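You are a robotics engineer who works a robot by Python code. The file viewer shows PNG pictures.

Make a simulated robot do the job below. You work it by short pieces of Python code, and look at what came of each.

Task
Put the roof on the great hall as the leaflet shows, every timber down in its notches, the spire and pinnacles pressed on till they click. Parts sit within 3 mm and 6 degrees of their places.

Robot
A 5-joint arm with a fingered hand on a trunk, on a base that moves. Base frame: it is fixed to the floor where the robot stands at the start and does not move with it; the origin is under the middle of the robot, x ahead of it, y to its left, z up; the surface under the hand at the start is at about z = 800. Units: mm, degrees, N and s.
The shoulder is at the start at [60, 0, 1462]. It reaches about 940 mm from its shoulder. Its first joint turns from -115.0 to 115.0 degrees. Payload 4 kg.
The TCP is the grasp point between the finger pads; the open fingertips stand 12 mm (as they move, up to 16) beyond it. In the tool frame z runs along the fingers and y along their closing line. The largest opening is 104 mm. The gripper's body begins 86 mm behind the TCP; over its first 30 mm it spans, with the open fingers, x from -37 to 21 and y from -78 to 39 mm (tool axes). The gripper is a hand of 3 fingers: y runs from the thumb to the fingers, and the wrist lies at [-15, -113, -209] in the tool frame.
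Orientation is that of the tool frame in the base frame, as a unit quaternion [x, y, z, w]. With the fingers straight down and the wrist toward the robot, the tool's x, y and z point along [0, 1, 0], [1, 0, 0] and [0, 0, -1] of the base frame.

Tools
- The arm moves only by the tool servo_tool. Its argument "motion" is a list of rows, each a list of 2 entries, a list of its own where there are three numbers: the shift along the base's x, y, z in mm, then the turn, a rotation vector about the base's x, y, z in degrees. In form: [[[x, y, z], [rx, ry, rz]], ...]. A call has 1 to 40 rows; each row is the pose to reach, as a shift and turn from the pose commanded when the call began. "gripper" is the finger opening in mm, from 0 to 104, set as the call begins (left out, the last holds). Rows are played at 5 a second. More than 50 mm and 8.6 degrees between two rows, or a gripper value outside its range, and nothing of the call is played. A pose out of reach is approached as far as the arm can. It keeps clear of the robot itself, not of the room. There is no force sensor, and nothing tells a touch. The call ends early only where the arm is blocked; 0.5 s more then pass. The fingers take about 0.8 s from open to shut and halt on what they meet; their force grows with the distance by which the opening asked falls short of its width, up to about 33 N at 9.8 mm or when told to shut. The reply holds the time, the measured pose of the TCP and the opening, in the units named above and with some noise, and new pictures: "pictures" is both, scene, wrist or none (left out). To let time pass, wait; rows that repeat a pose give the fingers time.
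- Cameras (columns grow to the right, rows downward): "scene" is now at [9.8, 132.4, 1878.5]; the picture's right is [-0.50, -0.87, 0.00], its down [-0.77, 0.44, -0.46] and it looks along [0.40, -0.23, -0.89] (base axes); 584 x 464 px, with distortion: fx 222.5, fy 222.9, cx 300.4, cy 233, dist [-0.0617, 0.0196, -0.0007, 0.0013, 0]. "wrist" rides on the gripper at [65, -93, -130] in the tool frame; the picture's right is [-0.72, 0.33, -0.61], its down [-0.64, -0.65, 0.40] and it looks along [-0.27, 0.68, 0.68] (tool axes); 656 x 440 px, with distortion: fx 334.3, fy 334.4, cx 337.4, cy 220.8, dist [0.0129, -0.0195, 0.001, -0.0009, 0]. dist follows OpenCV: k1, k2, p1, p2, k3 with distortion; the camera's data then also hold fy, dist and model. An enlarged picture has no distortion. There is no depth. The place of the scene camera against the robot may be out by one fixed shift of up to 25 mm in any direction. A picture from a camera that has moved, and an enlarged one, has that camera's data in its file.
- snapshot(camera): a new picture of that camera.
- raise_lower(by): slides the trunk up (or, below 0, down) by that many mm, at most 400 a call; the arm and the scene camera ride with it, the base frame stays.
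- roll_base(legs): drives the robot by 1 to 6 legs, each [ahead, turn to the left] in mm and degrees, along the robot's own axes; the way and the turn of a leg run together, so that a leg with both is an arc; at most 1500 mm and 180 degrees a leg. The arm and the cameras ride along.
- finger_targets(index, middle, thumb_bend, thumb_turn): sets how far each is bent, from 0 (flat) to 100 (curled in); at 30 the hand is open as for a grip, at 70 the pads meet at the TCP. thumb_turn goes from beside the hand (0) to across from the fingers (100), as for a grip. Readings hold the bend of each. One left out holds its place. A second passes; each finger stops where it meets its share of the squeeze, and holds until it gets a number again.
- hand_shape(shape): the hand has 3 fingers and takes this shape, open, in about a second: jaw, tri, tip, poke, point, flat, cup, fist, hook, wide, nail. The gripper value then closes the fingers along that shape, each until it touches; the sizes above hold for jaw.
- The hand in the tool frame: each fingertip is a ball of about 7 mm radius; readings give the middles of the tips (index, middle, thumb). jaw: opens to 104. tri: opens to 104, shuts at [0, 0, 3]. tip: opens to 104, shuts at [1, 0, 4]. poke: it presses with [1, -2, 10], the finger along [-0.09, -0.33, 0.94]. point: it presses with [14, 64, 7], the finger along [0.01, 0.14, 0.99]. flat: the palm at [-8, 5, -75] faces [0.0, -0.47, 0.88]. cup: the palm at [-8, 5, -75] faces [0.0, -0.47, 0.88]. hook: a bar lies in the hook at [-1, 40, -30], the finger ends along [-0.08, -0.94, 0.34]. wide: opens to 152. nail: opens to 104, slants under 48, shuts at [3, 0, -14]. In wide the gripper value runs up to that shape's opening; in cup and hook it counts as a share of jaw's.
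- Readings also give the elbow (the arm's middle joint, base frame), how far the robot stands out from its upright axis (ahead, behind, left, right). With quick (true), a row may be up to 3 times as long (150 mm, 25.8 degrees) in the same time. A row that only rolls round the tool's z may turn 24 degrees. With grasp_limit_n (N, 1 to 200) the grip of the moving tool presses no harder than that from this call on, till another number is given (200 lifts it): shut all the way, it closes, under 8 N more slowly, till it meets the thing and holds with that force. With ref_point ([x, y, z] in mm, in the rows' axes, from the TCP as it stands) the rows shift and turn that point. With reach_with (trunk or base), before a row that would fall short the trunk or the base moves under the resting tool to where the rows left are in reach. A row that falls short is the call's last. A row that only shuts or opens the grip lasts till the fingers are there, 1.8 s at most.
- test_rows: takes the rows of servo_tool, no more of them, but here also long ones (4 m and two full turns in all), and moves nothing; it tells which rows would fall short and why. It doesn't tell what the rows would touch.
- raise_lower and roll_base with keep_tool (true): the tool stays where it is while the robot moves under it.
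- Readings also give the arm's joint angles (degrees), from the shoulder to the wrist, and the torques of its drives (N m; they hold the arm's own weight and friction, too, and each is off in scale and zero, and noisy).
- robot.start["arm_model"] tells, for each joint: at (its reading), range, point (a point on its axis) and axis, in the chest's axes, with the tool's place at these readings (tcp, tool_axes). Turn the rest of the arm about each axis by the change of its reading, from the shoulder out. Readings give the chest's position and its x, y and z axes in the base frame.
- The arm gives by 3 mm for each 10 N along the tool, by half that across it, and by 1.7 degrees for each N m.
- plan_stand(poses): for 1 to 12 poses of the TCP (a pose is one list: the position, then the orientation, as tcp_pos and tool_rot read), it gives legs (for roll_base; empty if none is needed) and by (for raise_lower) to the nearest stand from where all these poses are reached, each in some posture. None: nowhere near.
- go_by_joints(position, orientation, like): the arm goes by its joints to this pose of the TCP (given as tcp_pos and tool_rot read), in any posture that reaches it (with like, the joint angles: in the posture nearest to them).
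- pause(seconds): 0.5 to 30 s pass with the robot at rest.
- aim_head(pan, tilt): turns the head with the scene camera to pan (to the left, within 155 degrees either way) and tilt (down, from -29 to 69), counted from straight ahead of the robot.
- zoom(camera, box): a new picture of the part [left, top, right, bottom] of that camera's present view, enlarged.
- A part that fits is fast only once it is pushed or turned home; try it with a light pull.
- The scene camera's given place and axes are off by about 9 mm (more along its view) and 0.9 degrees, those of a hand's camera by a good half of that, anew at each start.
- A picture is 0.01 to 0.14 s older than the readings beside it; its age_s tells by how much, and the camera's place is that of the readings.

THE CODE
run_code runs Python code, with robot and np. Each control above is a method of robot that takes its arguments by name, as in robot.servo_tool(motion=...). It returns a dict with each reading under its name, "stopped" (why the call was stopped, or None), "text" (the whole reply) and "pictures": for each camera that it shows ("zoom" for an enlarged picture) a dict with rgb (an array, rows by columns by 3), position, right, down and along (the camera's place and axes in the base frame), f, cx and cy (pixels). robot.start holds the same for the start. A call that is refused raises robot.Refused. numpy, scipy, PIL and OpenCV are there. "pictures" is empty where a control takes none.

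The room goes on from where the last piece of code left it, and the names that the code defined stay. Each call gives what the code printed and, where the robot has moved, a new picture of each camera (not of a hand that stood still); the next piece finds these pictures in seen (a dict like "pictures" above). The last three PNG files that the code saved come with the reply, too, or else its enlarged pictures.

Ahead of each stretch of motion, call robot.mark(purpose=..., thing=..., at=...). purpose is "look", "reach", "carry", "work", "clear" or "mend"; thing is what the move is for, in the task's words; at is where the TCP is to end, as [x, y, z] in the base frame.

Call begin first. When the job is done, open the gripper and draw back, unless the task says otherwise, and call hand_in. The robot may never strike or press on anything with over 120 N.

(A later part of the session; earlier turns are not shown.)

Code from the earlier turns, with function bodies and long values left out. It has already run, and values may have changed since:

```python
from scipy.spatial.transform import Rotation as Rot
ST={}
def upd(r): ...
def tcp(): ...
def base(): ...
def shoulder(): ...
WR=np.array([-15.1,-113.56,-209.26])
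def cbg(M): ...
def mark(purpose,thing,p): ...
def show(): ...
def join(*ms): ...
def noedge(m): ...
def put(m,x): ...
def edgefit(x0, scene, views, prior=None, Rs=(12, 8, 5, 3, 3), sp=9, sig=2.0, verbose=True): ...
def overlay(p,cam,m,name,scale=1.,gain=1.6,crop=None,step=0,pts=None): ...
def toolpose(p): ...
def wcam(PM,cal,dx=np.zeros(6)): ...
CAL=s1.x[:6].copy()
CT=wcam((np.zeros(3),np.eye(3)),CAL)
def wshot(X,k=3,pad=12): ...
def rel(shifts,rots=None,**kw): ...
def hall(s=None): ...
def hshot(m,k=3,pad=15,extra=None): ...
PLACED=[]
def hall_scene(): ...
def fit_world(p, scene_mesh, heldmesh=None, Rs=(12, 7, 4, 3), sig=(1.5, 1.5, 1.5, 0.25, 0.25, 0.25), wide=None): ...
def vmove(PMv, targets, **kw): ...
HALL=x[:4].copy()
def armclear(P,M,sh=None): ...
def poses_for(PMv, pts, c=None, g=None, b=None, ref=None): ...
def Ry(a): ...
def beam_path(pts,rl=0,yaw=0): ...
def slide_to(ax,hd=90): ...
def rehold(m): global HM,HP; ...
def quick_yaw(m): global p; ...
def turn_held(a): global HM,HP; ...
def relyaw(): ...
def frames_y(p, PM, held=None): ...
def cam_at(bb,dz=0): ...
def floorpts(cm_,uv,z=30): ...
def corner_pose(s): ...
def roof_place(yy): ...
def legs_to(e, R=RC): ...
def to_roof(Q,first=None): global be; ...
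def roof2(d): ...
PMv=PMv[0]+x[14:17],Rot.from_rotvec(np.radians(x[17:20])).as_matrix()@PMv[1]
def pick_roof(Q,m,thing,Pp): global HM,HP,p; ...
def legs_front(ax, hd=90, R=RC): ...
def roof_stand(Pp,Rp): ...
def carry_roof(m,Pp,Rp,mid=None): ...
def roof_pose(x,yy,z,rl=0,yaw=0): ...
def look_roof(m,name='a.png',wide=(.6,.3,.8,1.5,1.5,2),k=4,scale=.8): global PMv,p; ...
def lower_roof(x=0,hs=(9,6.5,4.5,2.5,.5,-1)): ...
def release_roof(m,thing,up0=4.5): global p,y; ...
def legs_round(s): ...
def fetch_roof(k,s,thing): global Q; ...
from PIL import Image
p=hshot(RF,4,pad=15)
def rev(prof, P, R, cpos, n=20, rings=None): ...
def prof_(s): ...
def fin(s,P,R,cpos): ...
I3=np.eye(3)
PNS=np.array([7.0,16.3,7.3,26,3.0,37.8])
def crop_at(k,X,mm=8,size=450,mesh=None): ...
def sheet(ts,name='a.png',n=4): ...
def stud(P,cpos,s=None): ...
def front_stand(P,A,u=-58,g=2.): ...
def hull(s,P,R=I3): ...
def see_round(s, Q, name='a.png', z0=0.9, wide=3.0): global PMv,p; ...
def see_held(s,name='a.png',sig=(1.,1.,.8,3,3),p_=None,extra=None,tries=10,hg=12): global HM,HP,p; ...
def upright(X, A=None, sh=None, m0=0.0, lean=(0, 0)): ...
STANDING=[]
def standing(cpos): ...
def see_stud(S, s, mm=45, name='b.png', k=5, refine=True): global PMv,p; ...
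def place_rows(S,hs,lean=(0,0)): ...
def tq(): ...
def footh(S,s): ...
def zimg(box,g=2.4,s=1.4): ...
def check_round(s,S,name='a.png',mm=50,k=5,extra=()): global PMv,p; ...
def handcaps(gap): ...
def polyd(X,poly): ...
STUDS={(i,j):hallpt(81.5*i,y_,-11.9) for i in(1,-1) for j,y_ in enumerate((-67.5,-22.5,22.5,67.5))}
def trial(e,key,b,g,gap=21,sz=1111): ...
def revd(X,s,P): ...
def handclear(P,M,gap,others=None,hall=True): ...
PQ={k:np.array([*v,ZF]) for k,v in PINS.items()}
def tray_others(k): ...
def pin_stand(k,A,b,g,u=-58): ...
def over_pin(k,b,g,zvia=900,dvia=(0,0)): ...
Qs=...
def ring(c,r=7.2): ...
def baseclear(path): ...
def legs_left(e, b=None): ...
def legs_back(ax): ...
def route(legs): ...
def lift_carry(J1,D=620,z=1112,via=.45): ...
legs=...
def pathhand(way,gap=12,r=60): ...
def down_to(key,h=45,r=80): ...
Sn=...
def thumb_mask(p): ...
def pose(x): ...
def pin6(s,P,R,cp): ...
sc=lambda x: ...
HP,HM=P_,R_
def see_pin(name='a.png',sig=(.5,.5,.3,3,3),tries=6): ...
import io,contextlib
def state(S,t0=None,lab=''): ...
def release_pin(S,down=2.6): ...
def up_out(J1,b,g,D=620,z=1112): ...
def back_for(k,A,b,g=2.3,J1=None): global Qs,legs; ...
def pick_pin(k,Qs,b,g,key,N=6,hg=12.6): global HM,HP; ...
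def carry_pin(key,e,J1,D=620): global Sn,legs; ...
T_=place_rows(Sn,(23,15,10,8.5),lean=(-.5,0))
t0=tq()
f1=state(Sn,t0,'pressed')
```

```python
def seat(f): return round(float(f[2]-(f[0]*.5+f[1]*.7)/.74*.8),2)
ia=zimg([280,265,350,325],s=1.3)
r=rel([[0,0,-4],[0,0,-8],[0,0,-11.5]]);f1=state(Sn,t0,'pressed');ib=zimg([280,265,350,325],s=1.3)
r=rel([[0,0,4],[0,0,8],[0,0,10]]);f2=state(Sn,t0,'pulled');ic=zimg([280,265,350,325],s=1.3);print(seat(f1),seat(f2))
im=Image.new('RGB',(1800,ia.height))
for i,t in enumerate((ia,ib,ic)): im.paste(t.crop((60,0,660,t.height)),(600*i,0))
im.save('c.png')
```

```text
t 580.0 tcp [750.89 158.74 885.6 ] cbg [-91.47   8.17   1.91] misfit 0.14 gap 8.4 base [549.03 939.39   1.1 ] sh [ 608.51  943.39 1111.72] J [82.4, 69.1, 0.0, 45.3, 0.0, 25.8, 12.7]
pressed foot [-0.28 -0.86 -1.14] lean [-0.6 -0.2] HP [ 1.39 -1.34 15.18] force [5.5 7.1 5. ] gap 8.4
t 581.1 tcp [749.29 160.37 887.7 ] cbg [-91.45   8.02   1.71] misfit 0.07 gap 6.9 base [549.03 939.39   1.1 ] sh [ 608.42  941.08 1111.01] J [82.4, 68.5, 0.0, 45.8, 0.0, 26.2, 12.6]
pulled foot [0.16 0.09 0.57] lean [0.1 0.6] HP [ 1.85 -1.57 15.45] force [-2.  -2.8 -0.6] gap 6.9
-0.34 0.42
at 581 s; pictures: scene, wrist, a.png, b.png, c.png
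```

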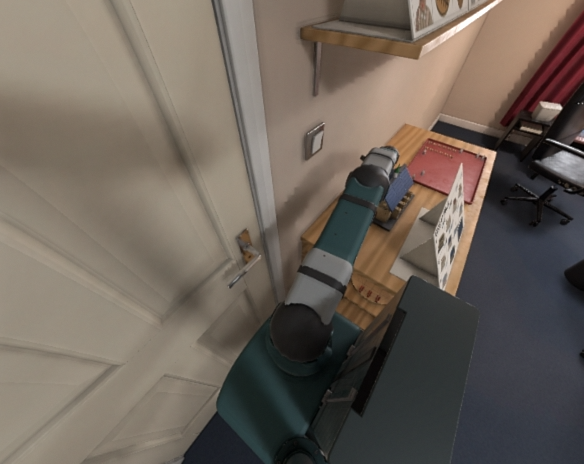

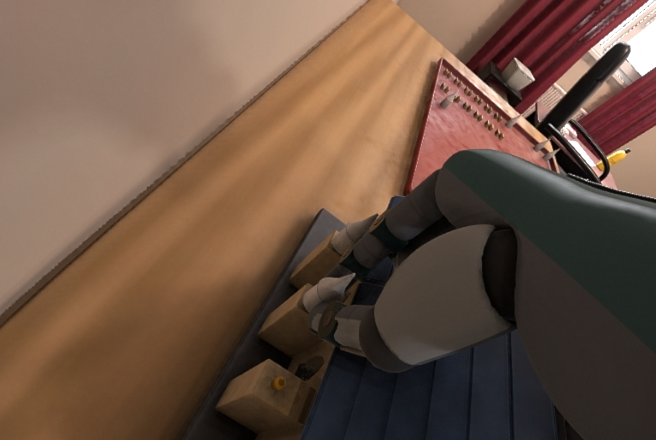

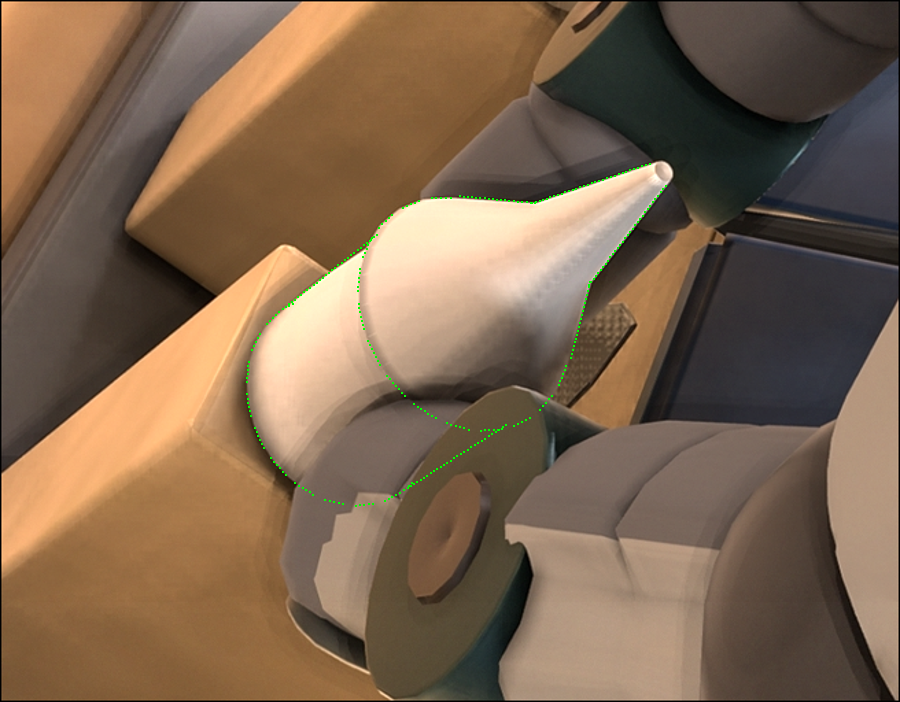

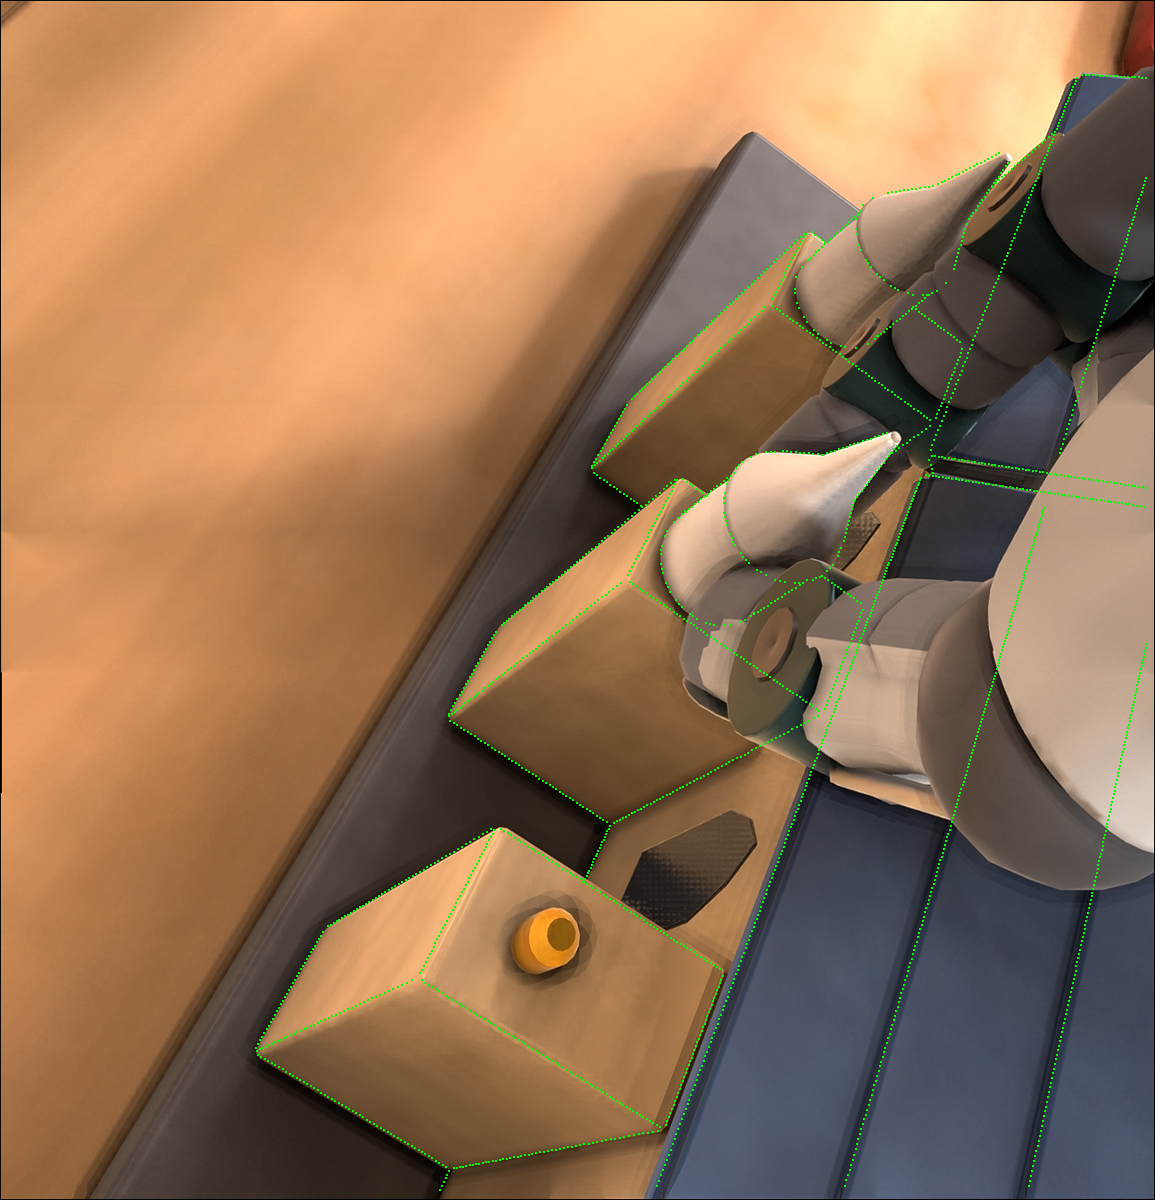

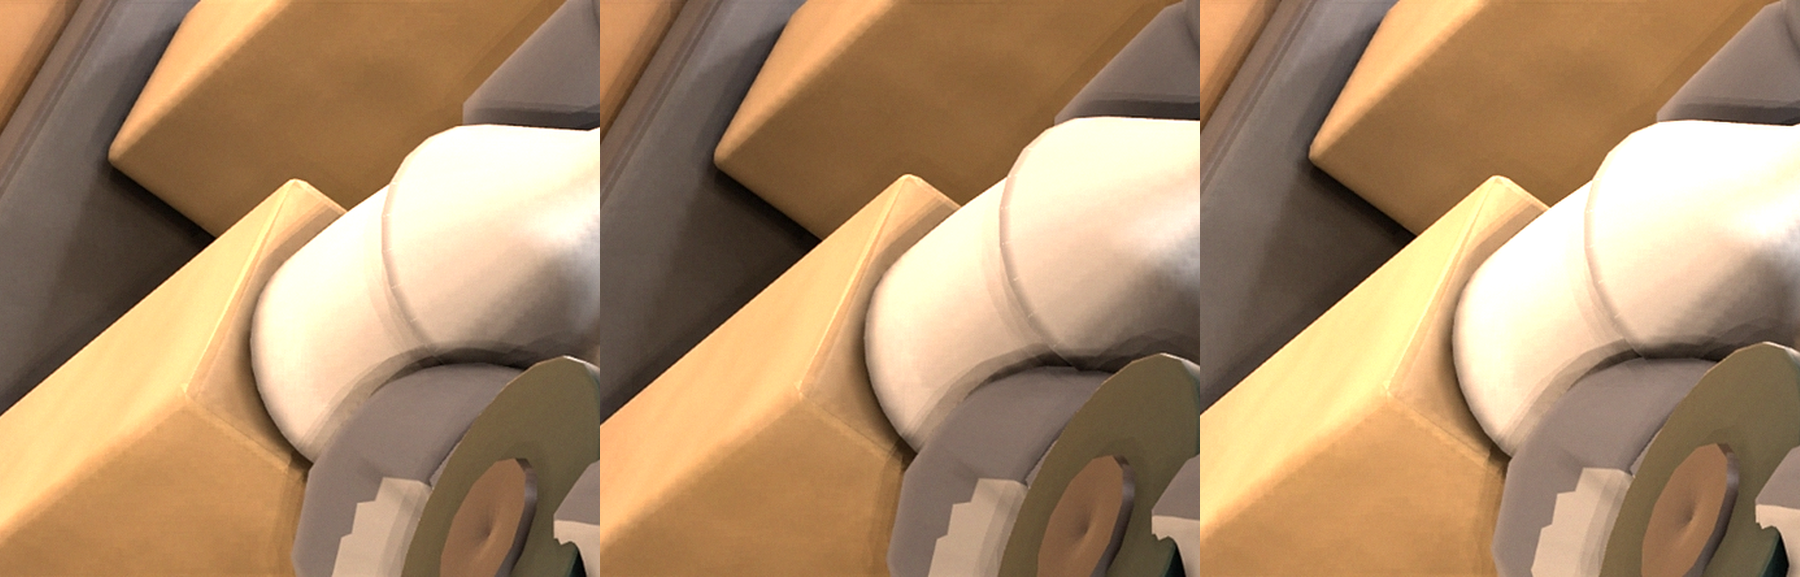

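```python
x=release_pin(Sn,down=2.2)
```

```text
t 581.7 tcp [748.87 160.05 887.3 ] cbg [-91.45   8.02   1.71] misfit 0.10 gap 7.4 base [549.03 939.39   1.1 ] sh [ 608.34  941.38 1111.11] J [82.4, 68.6, 0.0, 45.6, 0.0, 26.2, 12.6]
t 584.2 tcp [749.63 161.4  935.7 ] cbg [-91.45   8.02   1.71] misfit 0.04 gap 17.6 base [549.03 939.39   1.1 ] sh [ 608.51  941.52 1111.  ] J [82.4, 64.4, 0.0, 45.8, 0.0, 30.2, 12.7]
fit: [(554, 595, 0.83)]
tool corr [-0.41 -0.65 -0.68  0.18 -0.8   0.27] sd [0.07 0.1  0.12 0.05 0.04 0.03]
fit: [(126, 126, 0.16)]
part - seat [-0.04  0.02  0.83 -0.28  0.41] sd [0.11 0.2  0.47 0.18 0.28]
at 584 s; pictures: scene, wrist, a.png
```

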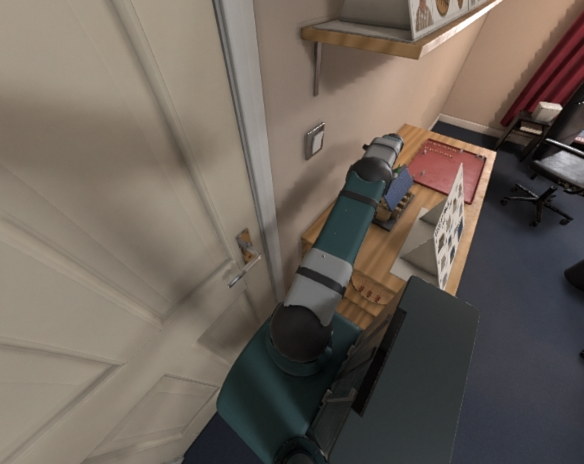

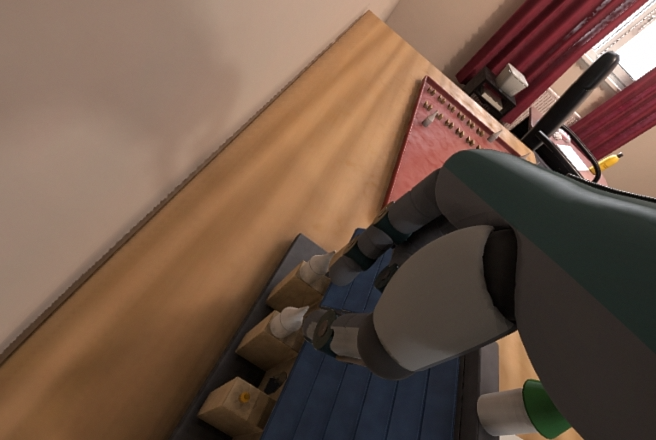

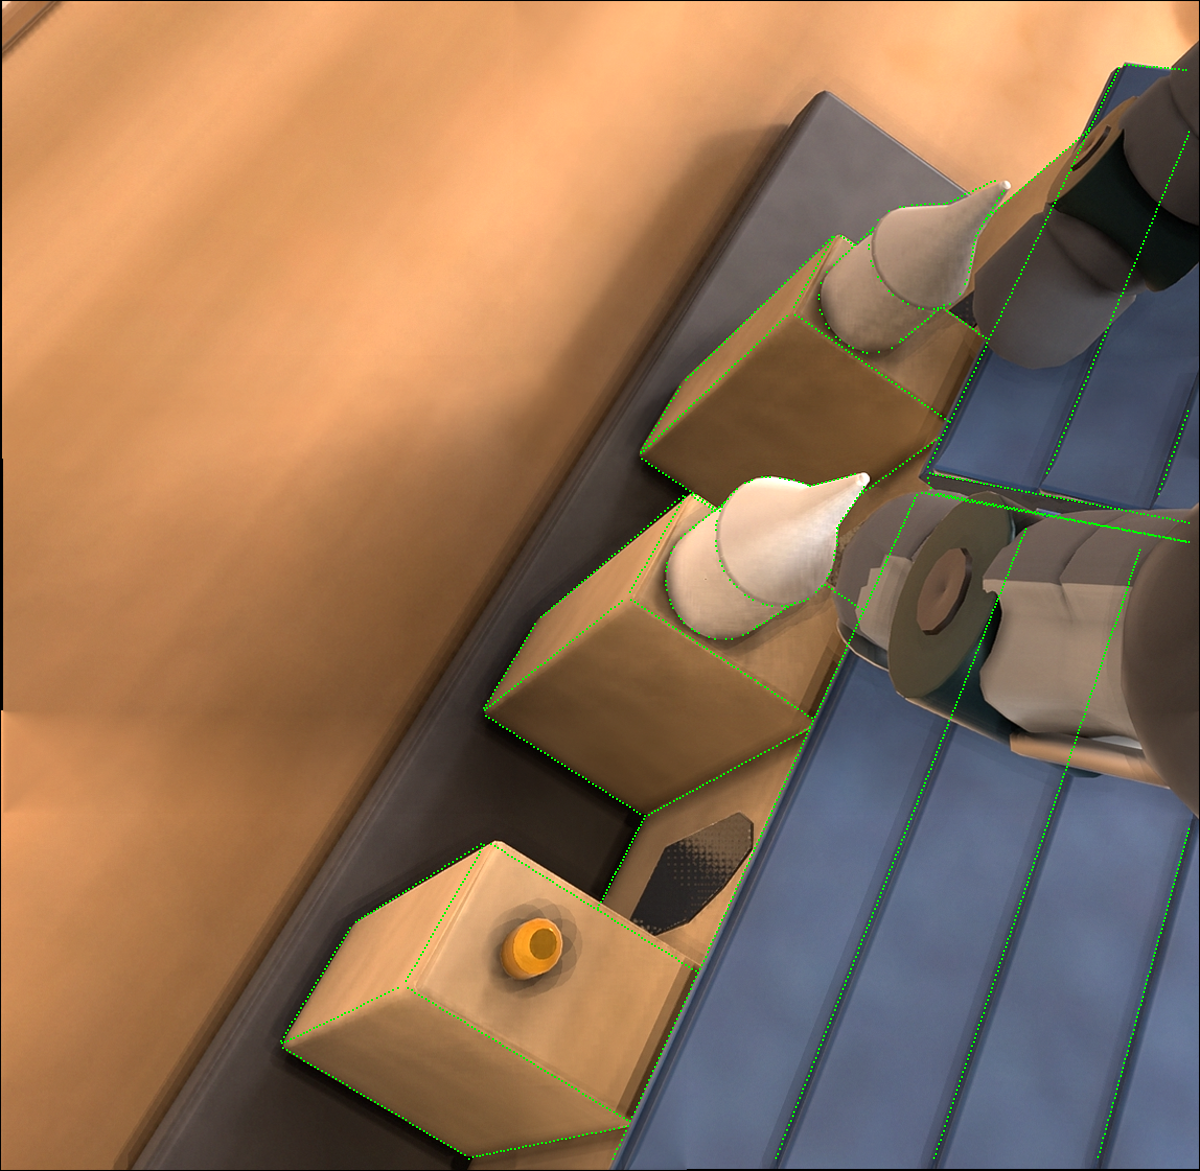

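```python
def hall_only(): return join(put(hall(),HALL),noedge(join(*PLACED)))
def local_check(keys,name='a.png',k=6,free=(1.,1.,1.)):
    global p,PMv
    X=np.concatenate([np.r_[hull(PNS,STUDS[q]),[STUDS[q]+[a,b_,c_] for a in(-22,22) for b_ in(-14,14) for c_ in(0,-45)]] for q in keys]);p=wshot(X,k,pad=20);PM_=toolpose(p);cp=wcam(PM_,CAL)[0]
    occ=noedge(join(*standing(cp)));env=join(hall_only(),occ)
    with contextlib.redirect_stdout(io.StringIO()): PMv=fit_world(p,env,Rs=(18,12,7,4,3),sig=(2,2,1.2,.2,.2,.25))
    cm=wcam(PMv,CAL);R=lambda x:Rot.from_rotvec(np.radians([-x[4],x[3],0])).as_matrix();ms=[]
    for q in keys:
        S=STUDS[q];sc=lambda x:join(fin(PNS,S+x[:3],R(x),cm[0]),noedge(hall_scene()))
        x,sd=edgefit(np.zeros(5),sc,[(p,lambda x:cm)],prior=lambda x:x/np.r_[free,2,2],Rs=(14,8,5,3),sp=4,verbose=False);print(q,x,sd);ms.append(fin(PNS,S+x[:3],R(x),cm[0]))
    overlay(p,cm,join(hall_only(),*ms),name,min(1.5,1400/max(p['rgb'].shape[:2])),gain=1.7)
local_check([(1,0),(1,1)])
```

```text
(1, 0) [-0.18 -0.07 -0.08  0.31  0.94] [0.14 0.37 0.55 0.19 0.36]
(1, 1) [0.02 0.33 0.54 0.45 0.86] [0.11 0.2  0.45 0.14 0.22]
at 584 s; pictures: a.png
```

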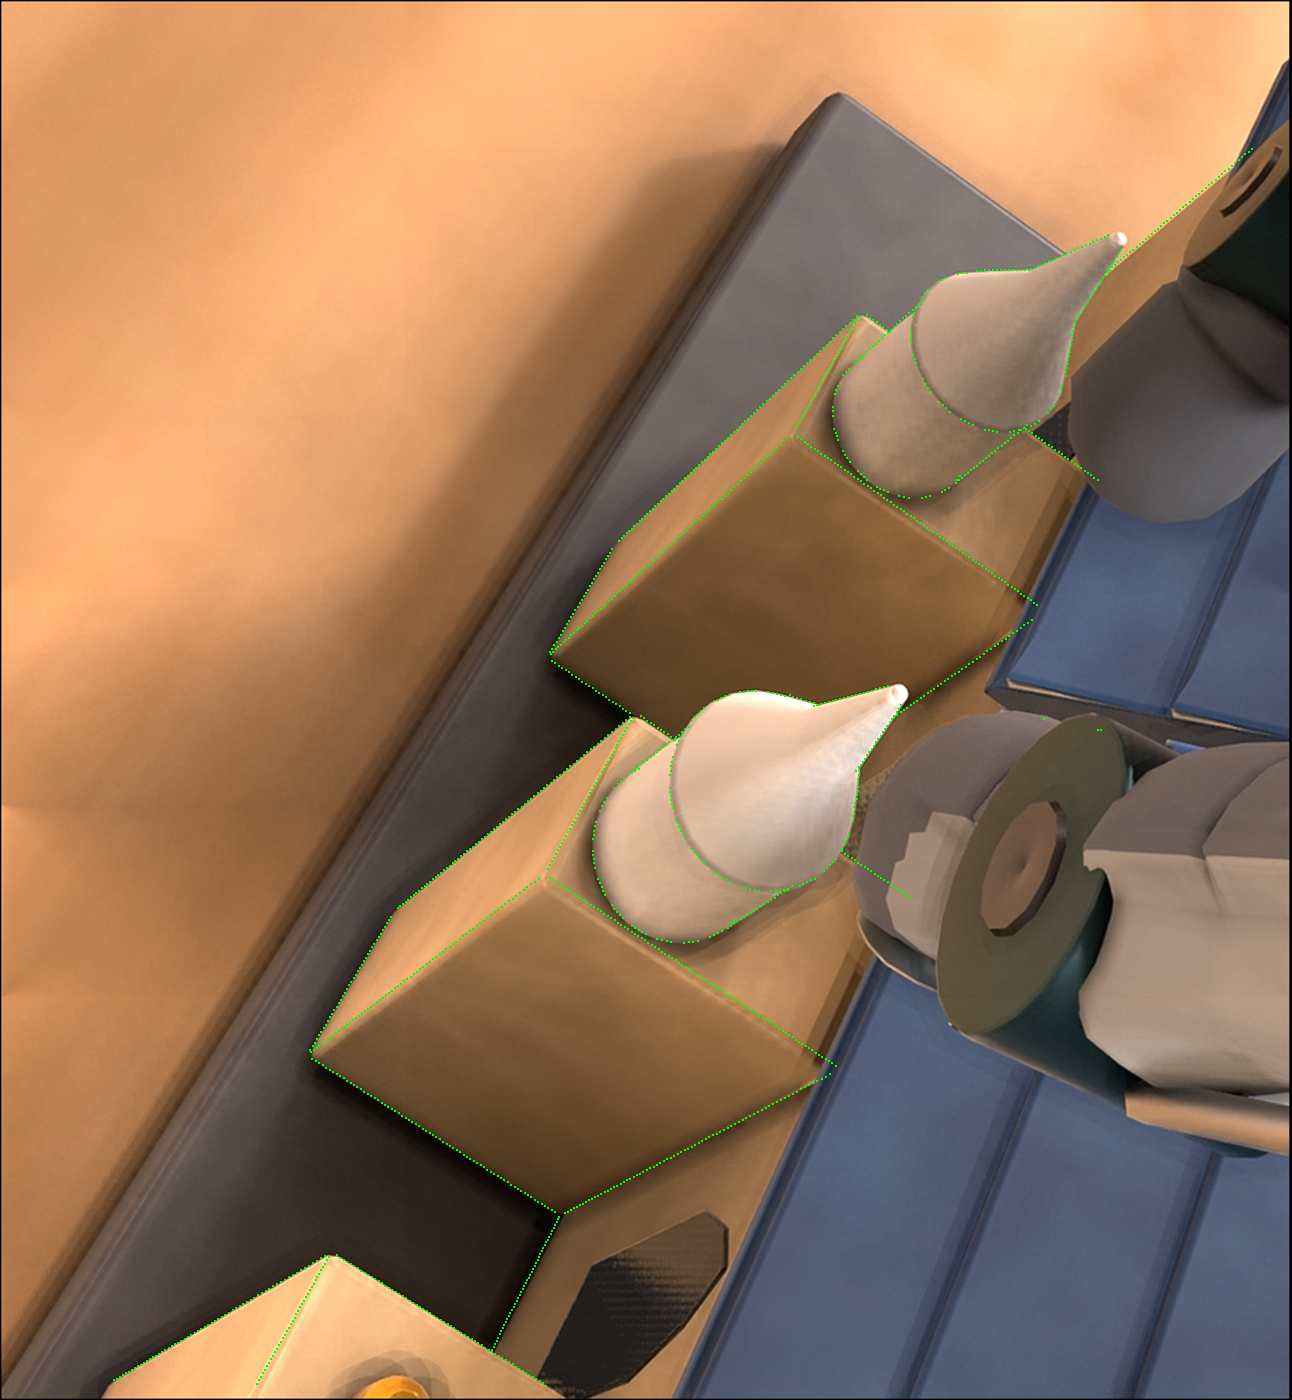

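```python
def see_stud(S,s,mm=50,name='b.png',k=5,refine=True):
    global p,PMv
    X=np.array([S+[a,b_,c_] for a,b_,c_ in((-30,-mm,0),(30,-mm,0),(-30,mm+15,0),(30,mm+15,0),(25,mm,-50),(25,-20,-50),(-25,mm,-50))]);p=hshot((hull(s,np.zeros(3)),),k,pad=10,extra=X);cp=wcam(toolpose(p),CAL)[0]
    hm=fin(s,np.zeros(3),I3,(CT[0]-HP)@HM);env=join(hall_only(),noedge(join(*standing(cp))));PMv=fit_world(p,env,hm,Rs=(18,12,7,4,3),sig=(2,2,1.2,.2,.2,.25));cm=wcam(PMv,CAL)
    hw=((hm[0]@HM.T+HP)@PMv[1].T+PMv[0],hm[1],hm[2]);Sn=S.copy()
    if refine:
        sc=lambda x:join(stud(S+[*x,0],cm[0]),noedge(hw),noedge(hall_scene()))
        x,sd=edgefit(np.zeros(2),sc,[(p,lambda x:cm)],prior=lambda x:x/.8,Rs=(8,5,3),sp=3);Sn=S+[*(x*.6),0];print('stud',x,sd)
    foot=PMv[0]+PMv[1]@HP;print('foot - stud',(foot-Sn).round(2),'lean',np.degrees((PMv[1]@HM[:,2])[:2]).round(1))
    overlay(p,cm,join(hall_only(),*standing(cp),stud(Sn,cm[0]),hw),name,min(1.5,1000/max(p['rgb'].shape[:2])),gain=1.7);return Sn
def pick_pin(k,Qs,b,g,key,N=6,hg=12.6):
    global HP,HM
    T9=poses_for(PMv,[Qs+[0,0,h] for h in (41,29,19,hg+1,hg)],b=b,g=g,ref=np.array([-.6 if key[0]>0 else -.1,-.9,3.5]));print(handclear(*T9[-1],20,tray_others(k),False));r=vmove(PMv,T9);print(ST['joint torques'])
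    PMg=T9[-1];HP=PMg[1].T@(Qs-PMg[0]);HM=PMg[1].T.copy();del PQ[k]
    mark('carry','pinnacle',STUDS[key]+[0,0,16.5])
    r=rel([[0,0,0]]*4+[[0,0,h] for h in (2,8,22,44)],gripper=0,grasp_limit_n=N);print(ST['fingertips'],ST['joint torques'])
    see_pin(sig=(1,1,.5,3,3),tries=10);print('at the grip',(HP+HM@[0,0,12.4]).round(2))
def release_pin(key,down=2.4):
    mark('clear','pinnacle',tcp()[0]+[0,0,48])
    r=rel([[0,0,-down]])
    r=rel([[0,0,0],[0,0,.4],[0,0,4],[0,0,16],[0,0,34],[0,0,48]],gripper=19)
    STANDING.append((PNS,STUDS[key].copy(),I3));local_check([key]+([(key[0],key[1]-1)] if key[1] else []))
BG=(9.,2.);KEY=(1,2)
if back_for('f',8,*BG): pick_pin('f',Qs,*BG,KEY)
```

```text
f c -3.2 stand [ -58.   -327.02] D 538 {'pin4': (53.9, 'index')}
[197  66] {'spire': (30.7, 'palm'), 'pin1': (34.8, 'index'), 'pin2': (27.9, 'index'), 'roof': (35.5, 'thumb'), 'wall': (43.0, 'camera')}
t 586.0 tcp [ 751.09  205.91 1111.1 ] cbg [-91.85   8.8    2.14] misfit -0.12 gap 17.6 base [549.03 939.39   1.1 ] sh [ 608.56  941.34 1111.1 ] J [81.9, 44.8, 0.0, 53.3, 0.0, 42.1, 13.8]
[[-244.0, -1.4], [-578.6, 90.8], [-896.5, -0.5]] ends [ -57.98 -327.02   90.  ] base clear 36 arm [32 66] hand u 830
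t 596.1 tcp [ 660.71 -144.38 1111.6 ] cbg [-4.18  8.83  2.01] misfit -0.07 gap 17.6 base [ -82.01 -317.98   88.3 ] sh [ -78.33 -257.14 1111.51] J [81.9, 44.8, 0.0, 53.4, 0.0, 42.0, 13.8]
c -4.3 [160 136]
t 598.1 tcp [ 597.83 -151.13  858.5 ] cbg [-4.18  8.83  2.01] misfit -0.13 gap 22.1 base [ -82.03 -317.88   88.3 ] sh [ -78.26 -256.82 1111.49] J [81.8, 51.6, 0.0, 85.5, 0.0, 3.1, 13.8]
q 0.74 part [ 594.89 -150.17  804.53] sd [0.22 0.13 0.46] tips from part [[8.1, 22.3, -50.4], [-2.5, 1.9, -100.5], [6.5, -12.7, -51.0]]
{'pin4': (53.3, 'index')}
t 599.5 tcp [ 594.67 -150.97  821.7 ] cbg [-4.18  8.99  1.99] misfit 0.06 gap 22.1 base [ -82.03 -317.88   88.3 ] sh [ -78.33 -256.94 1111.5 ] J [81.7, 55.6, 0.0, 85.0, 0.0, -0.5, 13.9]
[1.15, -16.76, -0.2, -6.07, -0.03, -0.47, -0.18]
t 602.4 tcp [ 595.89 -150.12  865.3 ] cbg [-4.18  8.99  1.99] misfit -0.01 gap 9.7 base [ -82.03 -317.88   88.3 ] sh [ -78.23 -256.92 1111.5 ] J [81.7, 50.5, 0.0, 86.3, 0.0, 3.4, 13.9]
[[0.8, 11.9, 3.6], [-8.9, -0.9, -57.5], [-0.4, -12.1, 2.4]] [1.04, -16.82, -0.13, -6.53, -0.03, -0.43, -0.18]
held q 0.89 change [ 1.13  0.08  0.38 -0.43  0.42] sd [0.23 0.12 0.33 0.18 0.31] HP [-2.45 -0.28 15.61] lean u,v [0.4 0.4] tips [[11.7, 0.4, 12.9], [-4.9, -18.1, 71.0], [-12.3, 0.8, 12.9]]
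at the grip [-0.42  0.23  3.39]
at 602 s; pictures: scene, wrist, a.png
```

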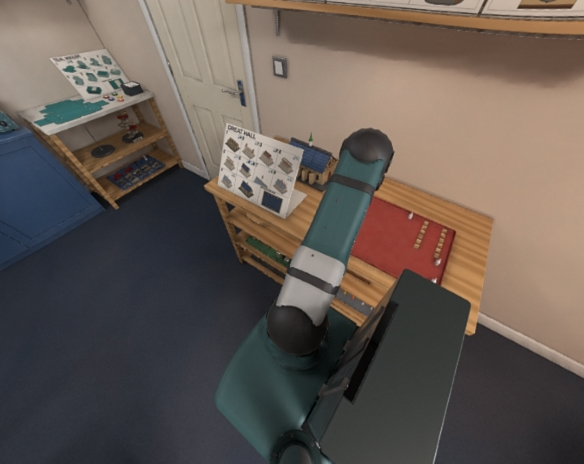

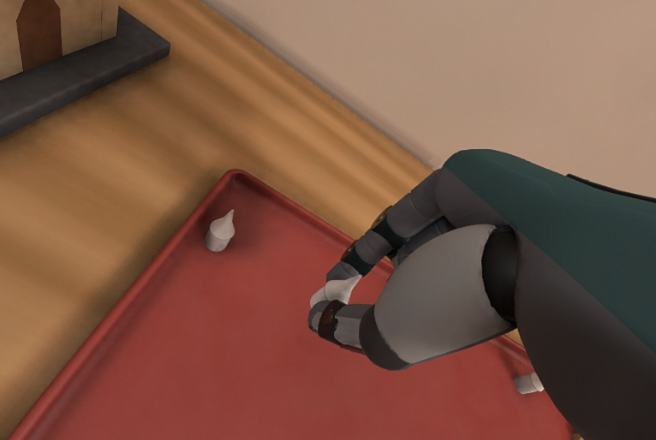

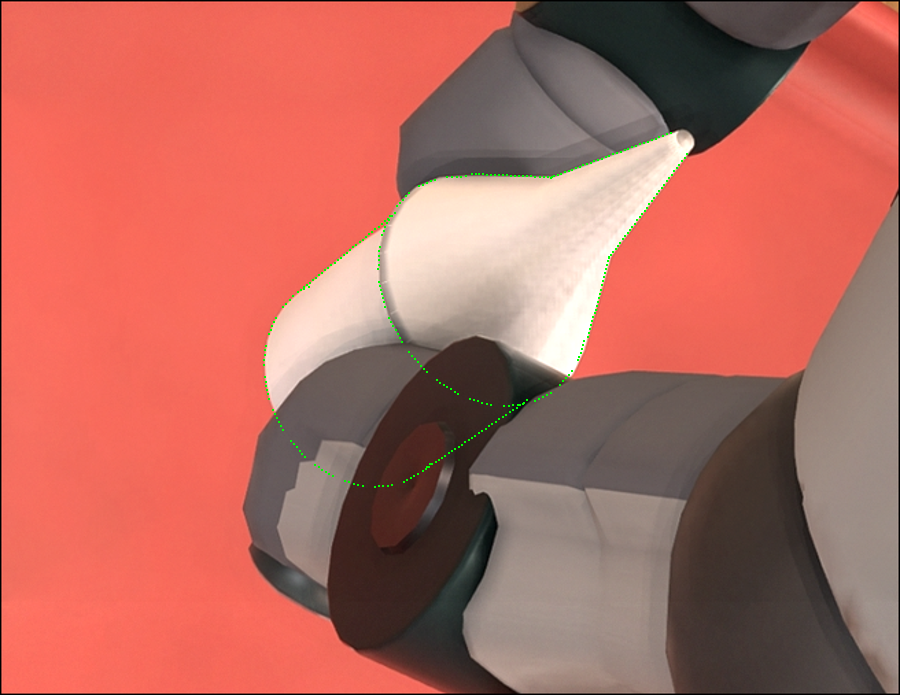

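```python
def carry_pin(key,e,J1,D=620):
    global Sn,legs
    if lift_carry(J1,D) is None: return
    legs=legs_left(e)
    if not route(legs): return
    r=upd(robot.roll_base(legs=legs));show()
    if r['stopped'] or ST['finger_gap']<5.5: print(r['stopped']);return
    Pt,Mt_=upright(STUDS[key]);print(cbg(Mt_),'reach %.0f'%np.linalg.norm(Pt+Mt_@WR-shoulder()),handclear(Pt,Mt_,19),armclear(Pt,Mt_),baseclear(base()))
    if down_to(key,h=28) is not None:
        see_pin(sig=(1.2,1.2,.3,3,3),tries=10);print('at the grip',(HP+HM@[0,0,12.4]).round(2));Sn=see_stud(STUDS[key],PNS);return True
ok=carry_pin(KEY,[558,927,0],81)
```

```text
[ 662.11 -138.35 1112.  ] [-4.39  9.46  2.39] [158 118]
t 604.2 tcp [ 662.89 -138.38 1112.2 ] cbg [-4.46  9.53  2.2 ] misfit 0.10 gap 9.7 base [ -82.03 -317.88   88.3 ] sh [ -78.23 -256.92 1111.5 ] J [81.4, 44.6, 0.0, 53.7, 0.0, 41.4, 14.8]
[[898.5, 0.9], [569.4, -91.4], [249.5, 2.2]] ends [557.99 927.01  -0.  ] base clear 25 arm [32 65] hand u 838
t 614.5 tcp [ 741.31  179.43 1111.8 ] cbg [-93.99   9.46   2.22] misfit -0.05 gap 9.6 base [556.42 919.85  -0.6 ] sh [ 616.39  918.08 1110.88] J [81.4, 44.6, 0.0, 53.9, 0.0, 41.2, 14.8]
[-92.39   9.46   2.39] reach 597 {'spire': (28.6, 'palm'), 'pin2': (9.2, 'index'), 'roof': (4.2, 'thumb'), 'wall': (37.9, 'camera')} [188, 109] [17.93]
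[194  58] {'spire': (32.8, 'palm'), 'pin1': (191.1, 'index'), 'pin2': (23.0, 'index'), 'roof': (19.1, 'thumb'), 'wall': (37.9, 'camera')}
t 616.3 tcp [758.25 204.78 915.8 ] cbg [-92.38   9.57   2.45] misfit 0.01 gap 9.6 base [556.42 919.85  -0.6 ] sh [ 616.01  917.97 1110.9 ] J [79.9, 51.5, 0.0, 74.5, 0.0, 13.6, 14.7]
held q 0.88 change [ 0.14  0.46  0.1   0.26 -0.05] sd [0.18 0.09 0.25 0.17 0.29] HP [-1.92 -0.17 15.61] lean u,v [-0.4  0.1] tips [[10.9, 0.3, 12.3], [-5.0, -18.3, 71.0], [-12.5, 0.3, 12.8]]
at the grip [0.06 0.34 3.38]
fit: [(367, 380, 0.46)]
tool corr [-0.49  0.26 -1.03 -0.12 -0.16  0.08] sd [0.09 0.08 0.18 0.05 0.06 0.03]
fit: [(26, 28, 0.43)]
stud [-0.12  0.14] [0.08 0.09]
foot - stud [ 2.35 -0.98 28.07] lean [-0.4  0.2]
at 616 s; pictures: scene, wrist, a.png, b.png
```

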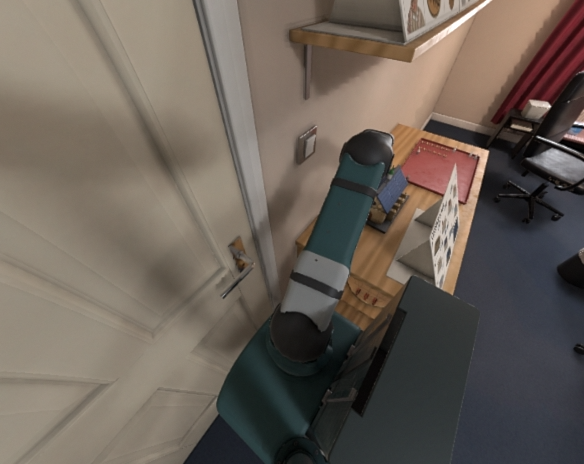

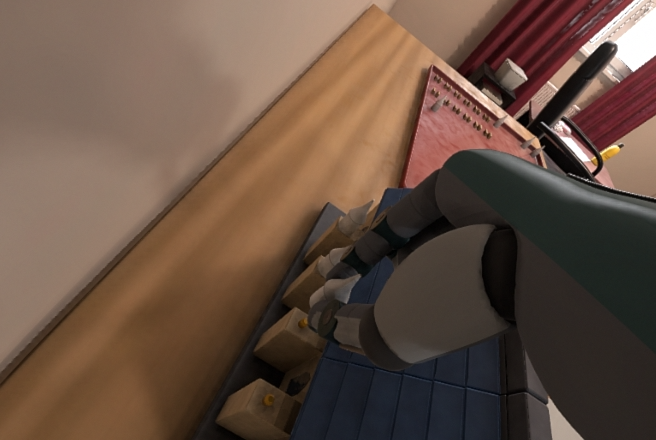

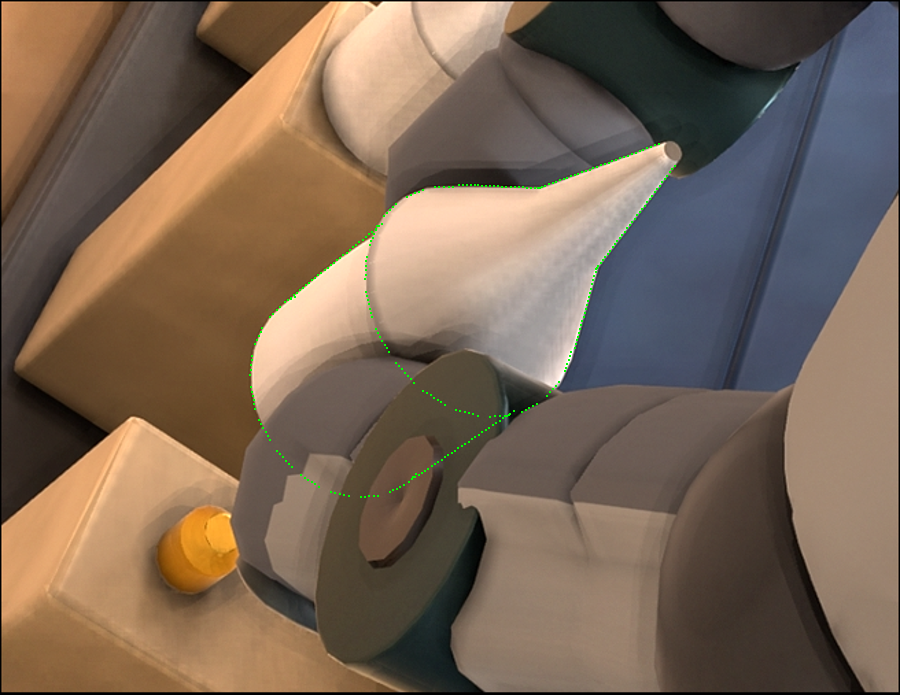

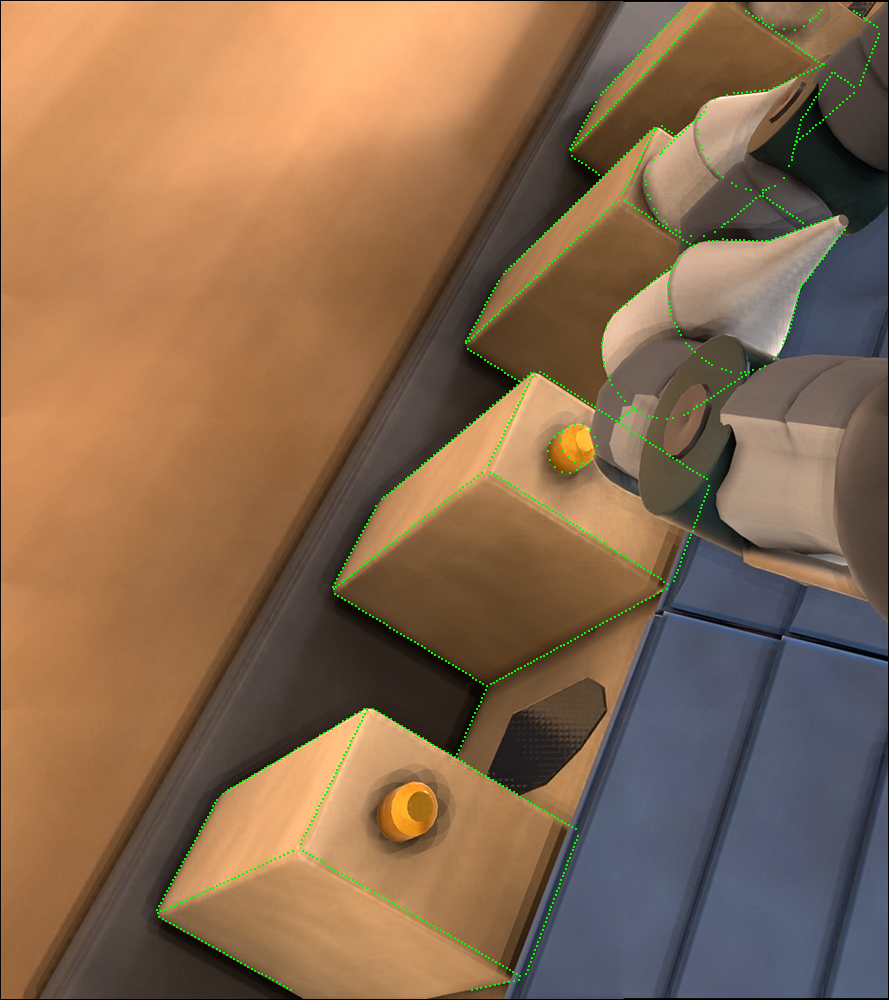

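```python
def insert(Sn,press=7.8,pull=2.2):
    global t0,f1,f2
    r=vmove(PMv,place_rows(Sn,(22,15,10,8.5)));t0=tq();f=state(Sn,t0,'above')
    if np.hypot(*f[:2])>2: return
    mark('work','pinnacle',tcp()[0]-[0,0,15])
    r=vmove(PMv,place_rows(Sn,(7,5.3,4,2.5,1)));f=state(Sn,t0,'on');ln=np.degrees((PMv[1]@HM[:,2])[:2])
    if f[2]>2.3 or np.abs(ln).max()>5: return
    d=-np.radians(ln)*12*(np.abs(ln)>1.5)
    r=rel([[*(d*.6),-press*.3],[*d,-press*.65],[*d,-press]]);f1=state(Sn,t0,'pressed')
    if seat(f1)>.6: return
    r=rel([[0,0,press*.55],[0,0,press],[0,0,press+pull]]);f2=state(Sn,t0,'pulled');F=((tq()-t0)/[.76,.44,.113])[:2].mean();print('seat',seat(f1),seat(f2),'pull %.1f'%F)
    return seat(f2)-seat(f1)<1.1 and F<-1.2
ok=insert(Sn);print(ok)
```

```text
t 617.5 tcp [755.76 205.54 898.1 ] cbg [-91.88   9.05   2.22] misfit 0.12 gap 9.6 base [556.42 919.85  -0.6 ] sh [ 615.98  918.06 1110.9 ] J [80.0, 53.3, 0.0, 74.6, 0.0, 11.9, 14.2]
above foot [-0.57 -0.19  9.34] lean [-0.   0.1] HP [-1.9  -0.18 15.55] force [0. 0. 0.] gap 9.6
t 618.9 tcp [755.88 206.61 889.5 ] cbg [-91.88   9.05   2.22] misfit 0.09 gap 9.6 base [556.42 919.85  -0.6 ] sh [ 615.95  918.16 1110.9 ] J [80.0, 54.1, 0.0, 74.5, 0.0, 11.2, 14.2]
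on foot [ 0.17 -0.14  1.17] lean [0.8 0.1] HP [-2.11 -0.21 15.44] force [0.5 0.8 0.5] gap 9.6
t 619.7 tcp [756.88 207.1  885.2 ] cbg [-91.92   9.23   2.66] misfit 0.06 gap 10.1 base [556.42 919.85  -0.6 ] sh [ 615.33  919.65 1111.62] J [80.0, 54.6, 0.0, 74.4, 0.0, 10.6, 14.2]
pressed foot [-0.42 -0.77 -1.17] lean [0.1 0.3] HP [-2.36  0.12 15.05] force [6.2 6.8 5.2] gap 10.1
t 620.4 tcp [755.9  206.52 889.7 ] cbg [-91.99   9.05   2.21] misfit -0.05 gap 9.2 base [556.42 919.85  -0.6 ] sh [ 615.93  918.26 1111.  ] J [80.0, 54.1, 0.0, 74.5, 0.0, 11.3, 14.2]
pulled foot [-0.02  0.09  0.36] lean [0.5 0.9] HP [-1.97 -0.5  15.38] force [-3.6 -2.5 -1.4] gap 9.2
seat -0.36 0.3 pull -3.0
True
at 621 s; pictures: scene, wrist, a.png, b.png
```

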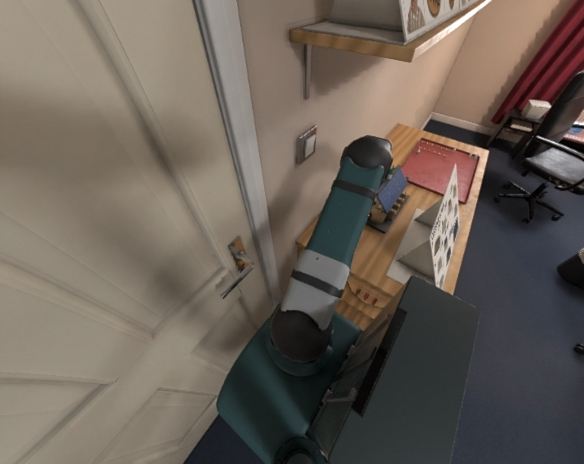

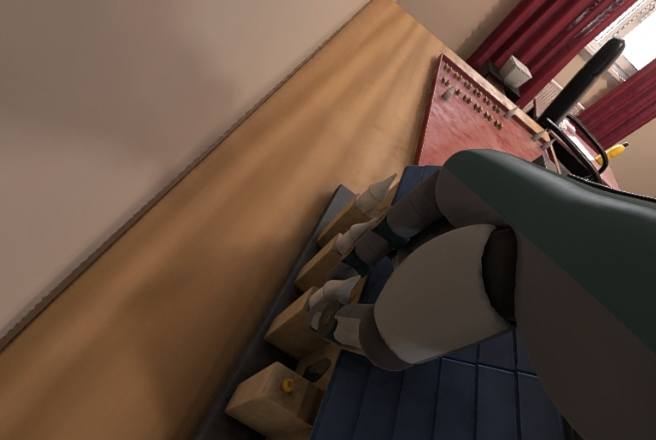

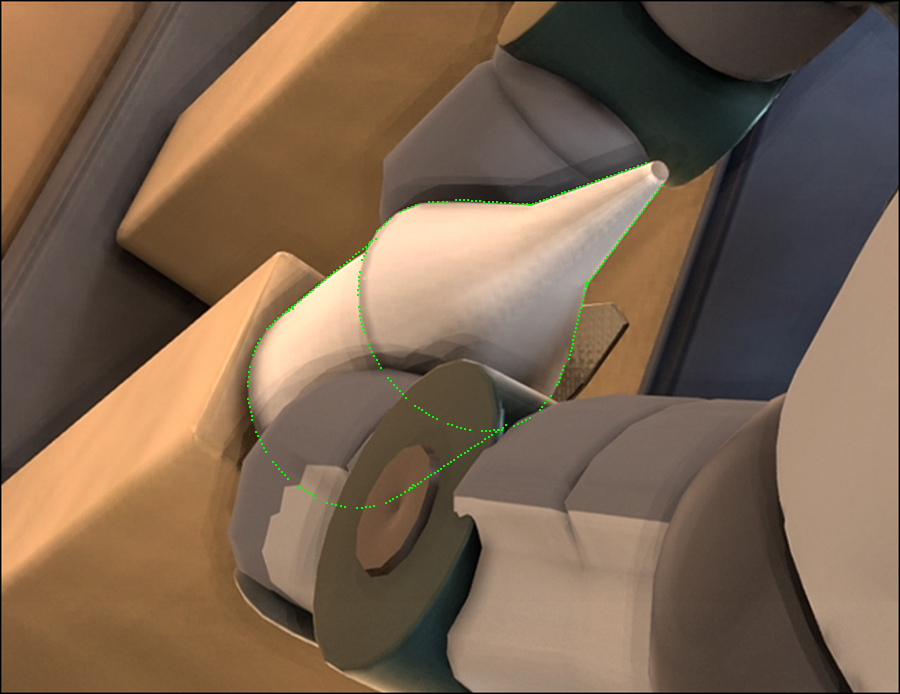

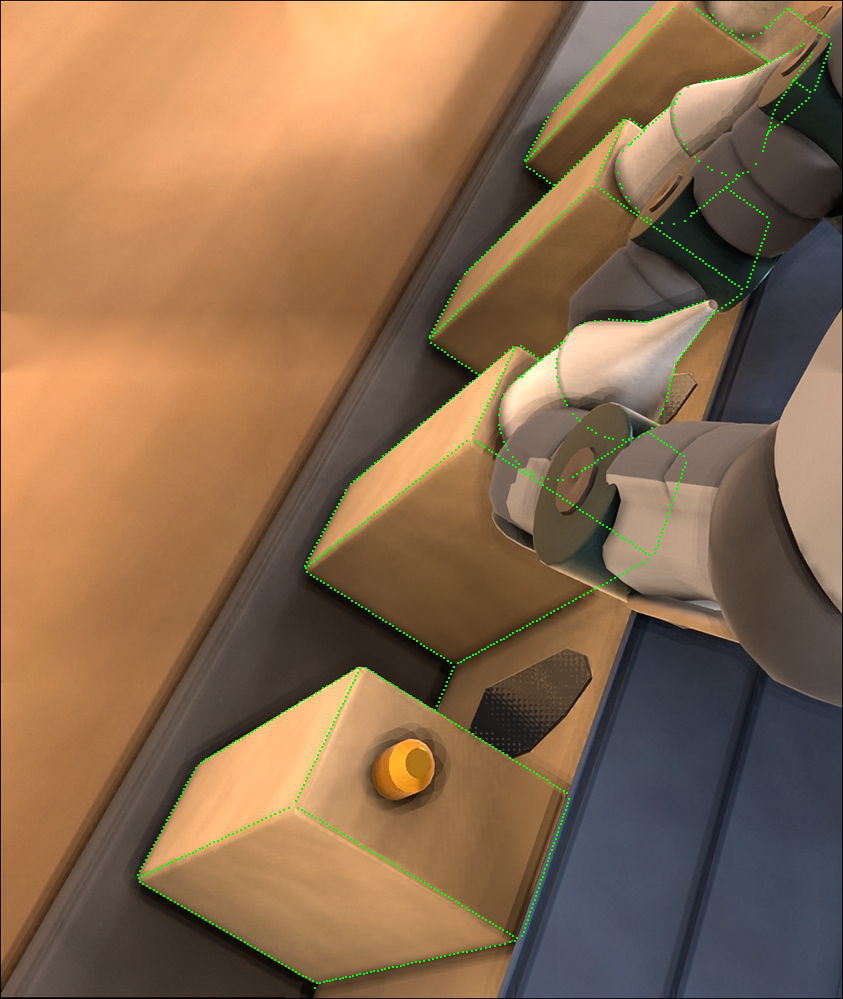

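```python
release_pin(KEY)
import shutil;shutil.copy('a.png','b.png')
BG=(9.,2.);KEY=(1,3)
ok=back_for('e',10,*BG)
```

```text
t 621.2 tcp [756.15 206.38 889.5 ] cbg [-92.02   9.21   2.53] misfit 0.04 gap 9.1 base [556.42 919.85  -0.6 ] sh [ 615.75  918.51 1111.21] J [80.0, 54.2, 0.0, 74.5, 0.0, 11.0, 14.2]
t 623.6 tcp [756.16 206.69 935.3 ] cbg [-92.     9.07   2.32] misfit -0.09 gap 17.4 base [556.42 919.85  -0.6 ] sh [ 615.94  918.57 1111.2 ] J [80.0, 49.5, 0.0, 74.6, 0.0, 15.6, 14.2]
(1, 2) [-0.11  0.13  0.07  0.46  0.82] [0.14 0.25 0.57 0.2  0.24]
(1, 1) [-0.18 -0.02 -0.11  0.32  0.94] [0.16 0.42 0.63 0.23 0.5 ]
e c -1.2 stand [ -58.   -288.69] D 571 {}
[202  66] {'spire': (39.0, 'palm'), 'pin2': (35.0, 'index'), 'pin3': (27.8, 'thumb'), 'roof': (38.9, 'thumb'), 'wall': (33.7, 'camera'), 'pin1': (147.0, 'index')}
t 625.2 tcp [ 761.66  184.25 1113.8 ] cbg [-91.85   9.11   1.87] misfit 0.13 gap 17.4 base [556.42 919.85  -0.6 ] sh [ 615.92  918.67 1111.19] J [79.9, 44.5, 0.0, 53.7, 0.0, 42.0, 14.2]
[[-274.9, 0.9], [-544.2, 90.4], [-865.6, -0.6]] ends [ -55.74 -293.96   90.11] base clear 18 arm [36 64] hand u 840
at 625 s; pictures: scene, wrist, a.png, b.png
```

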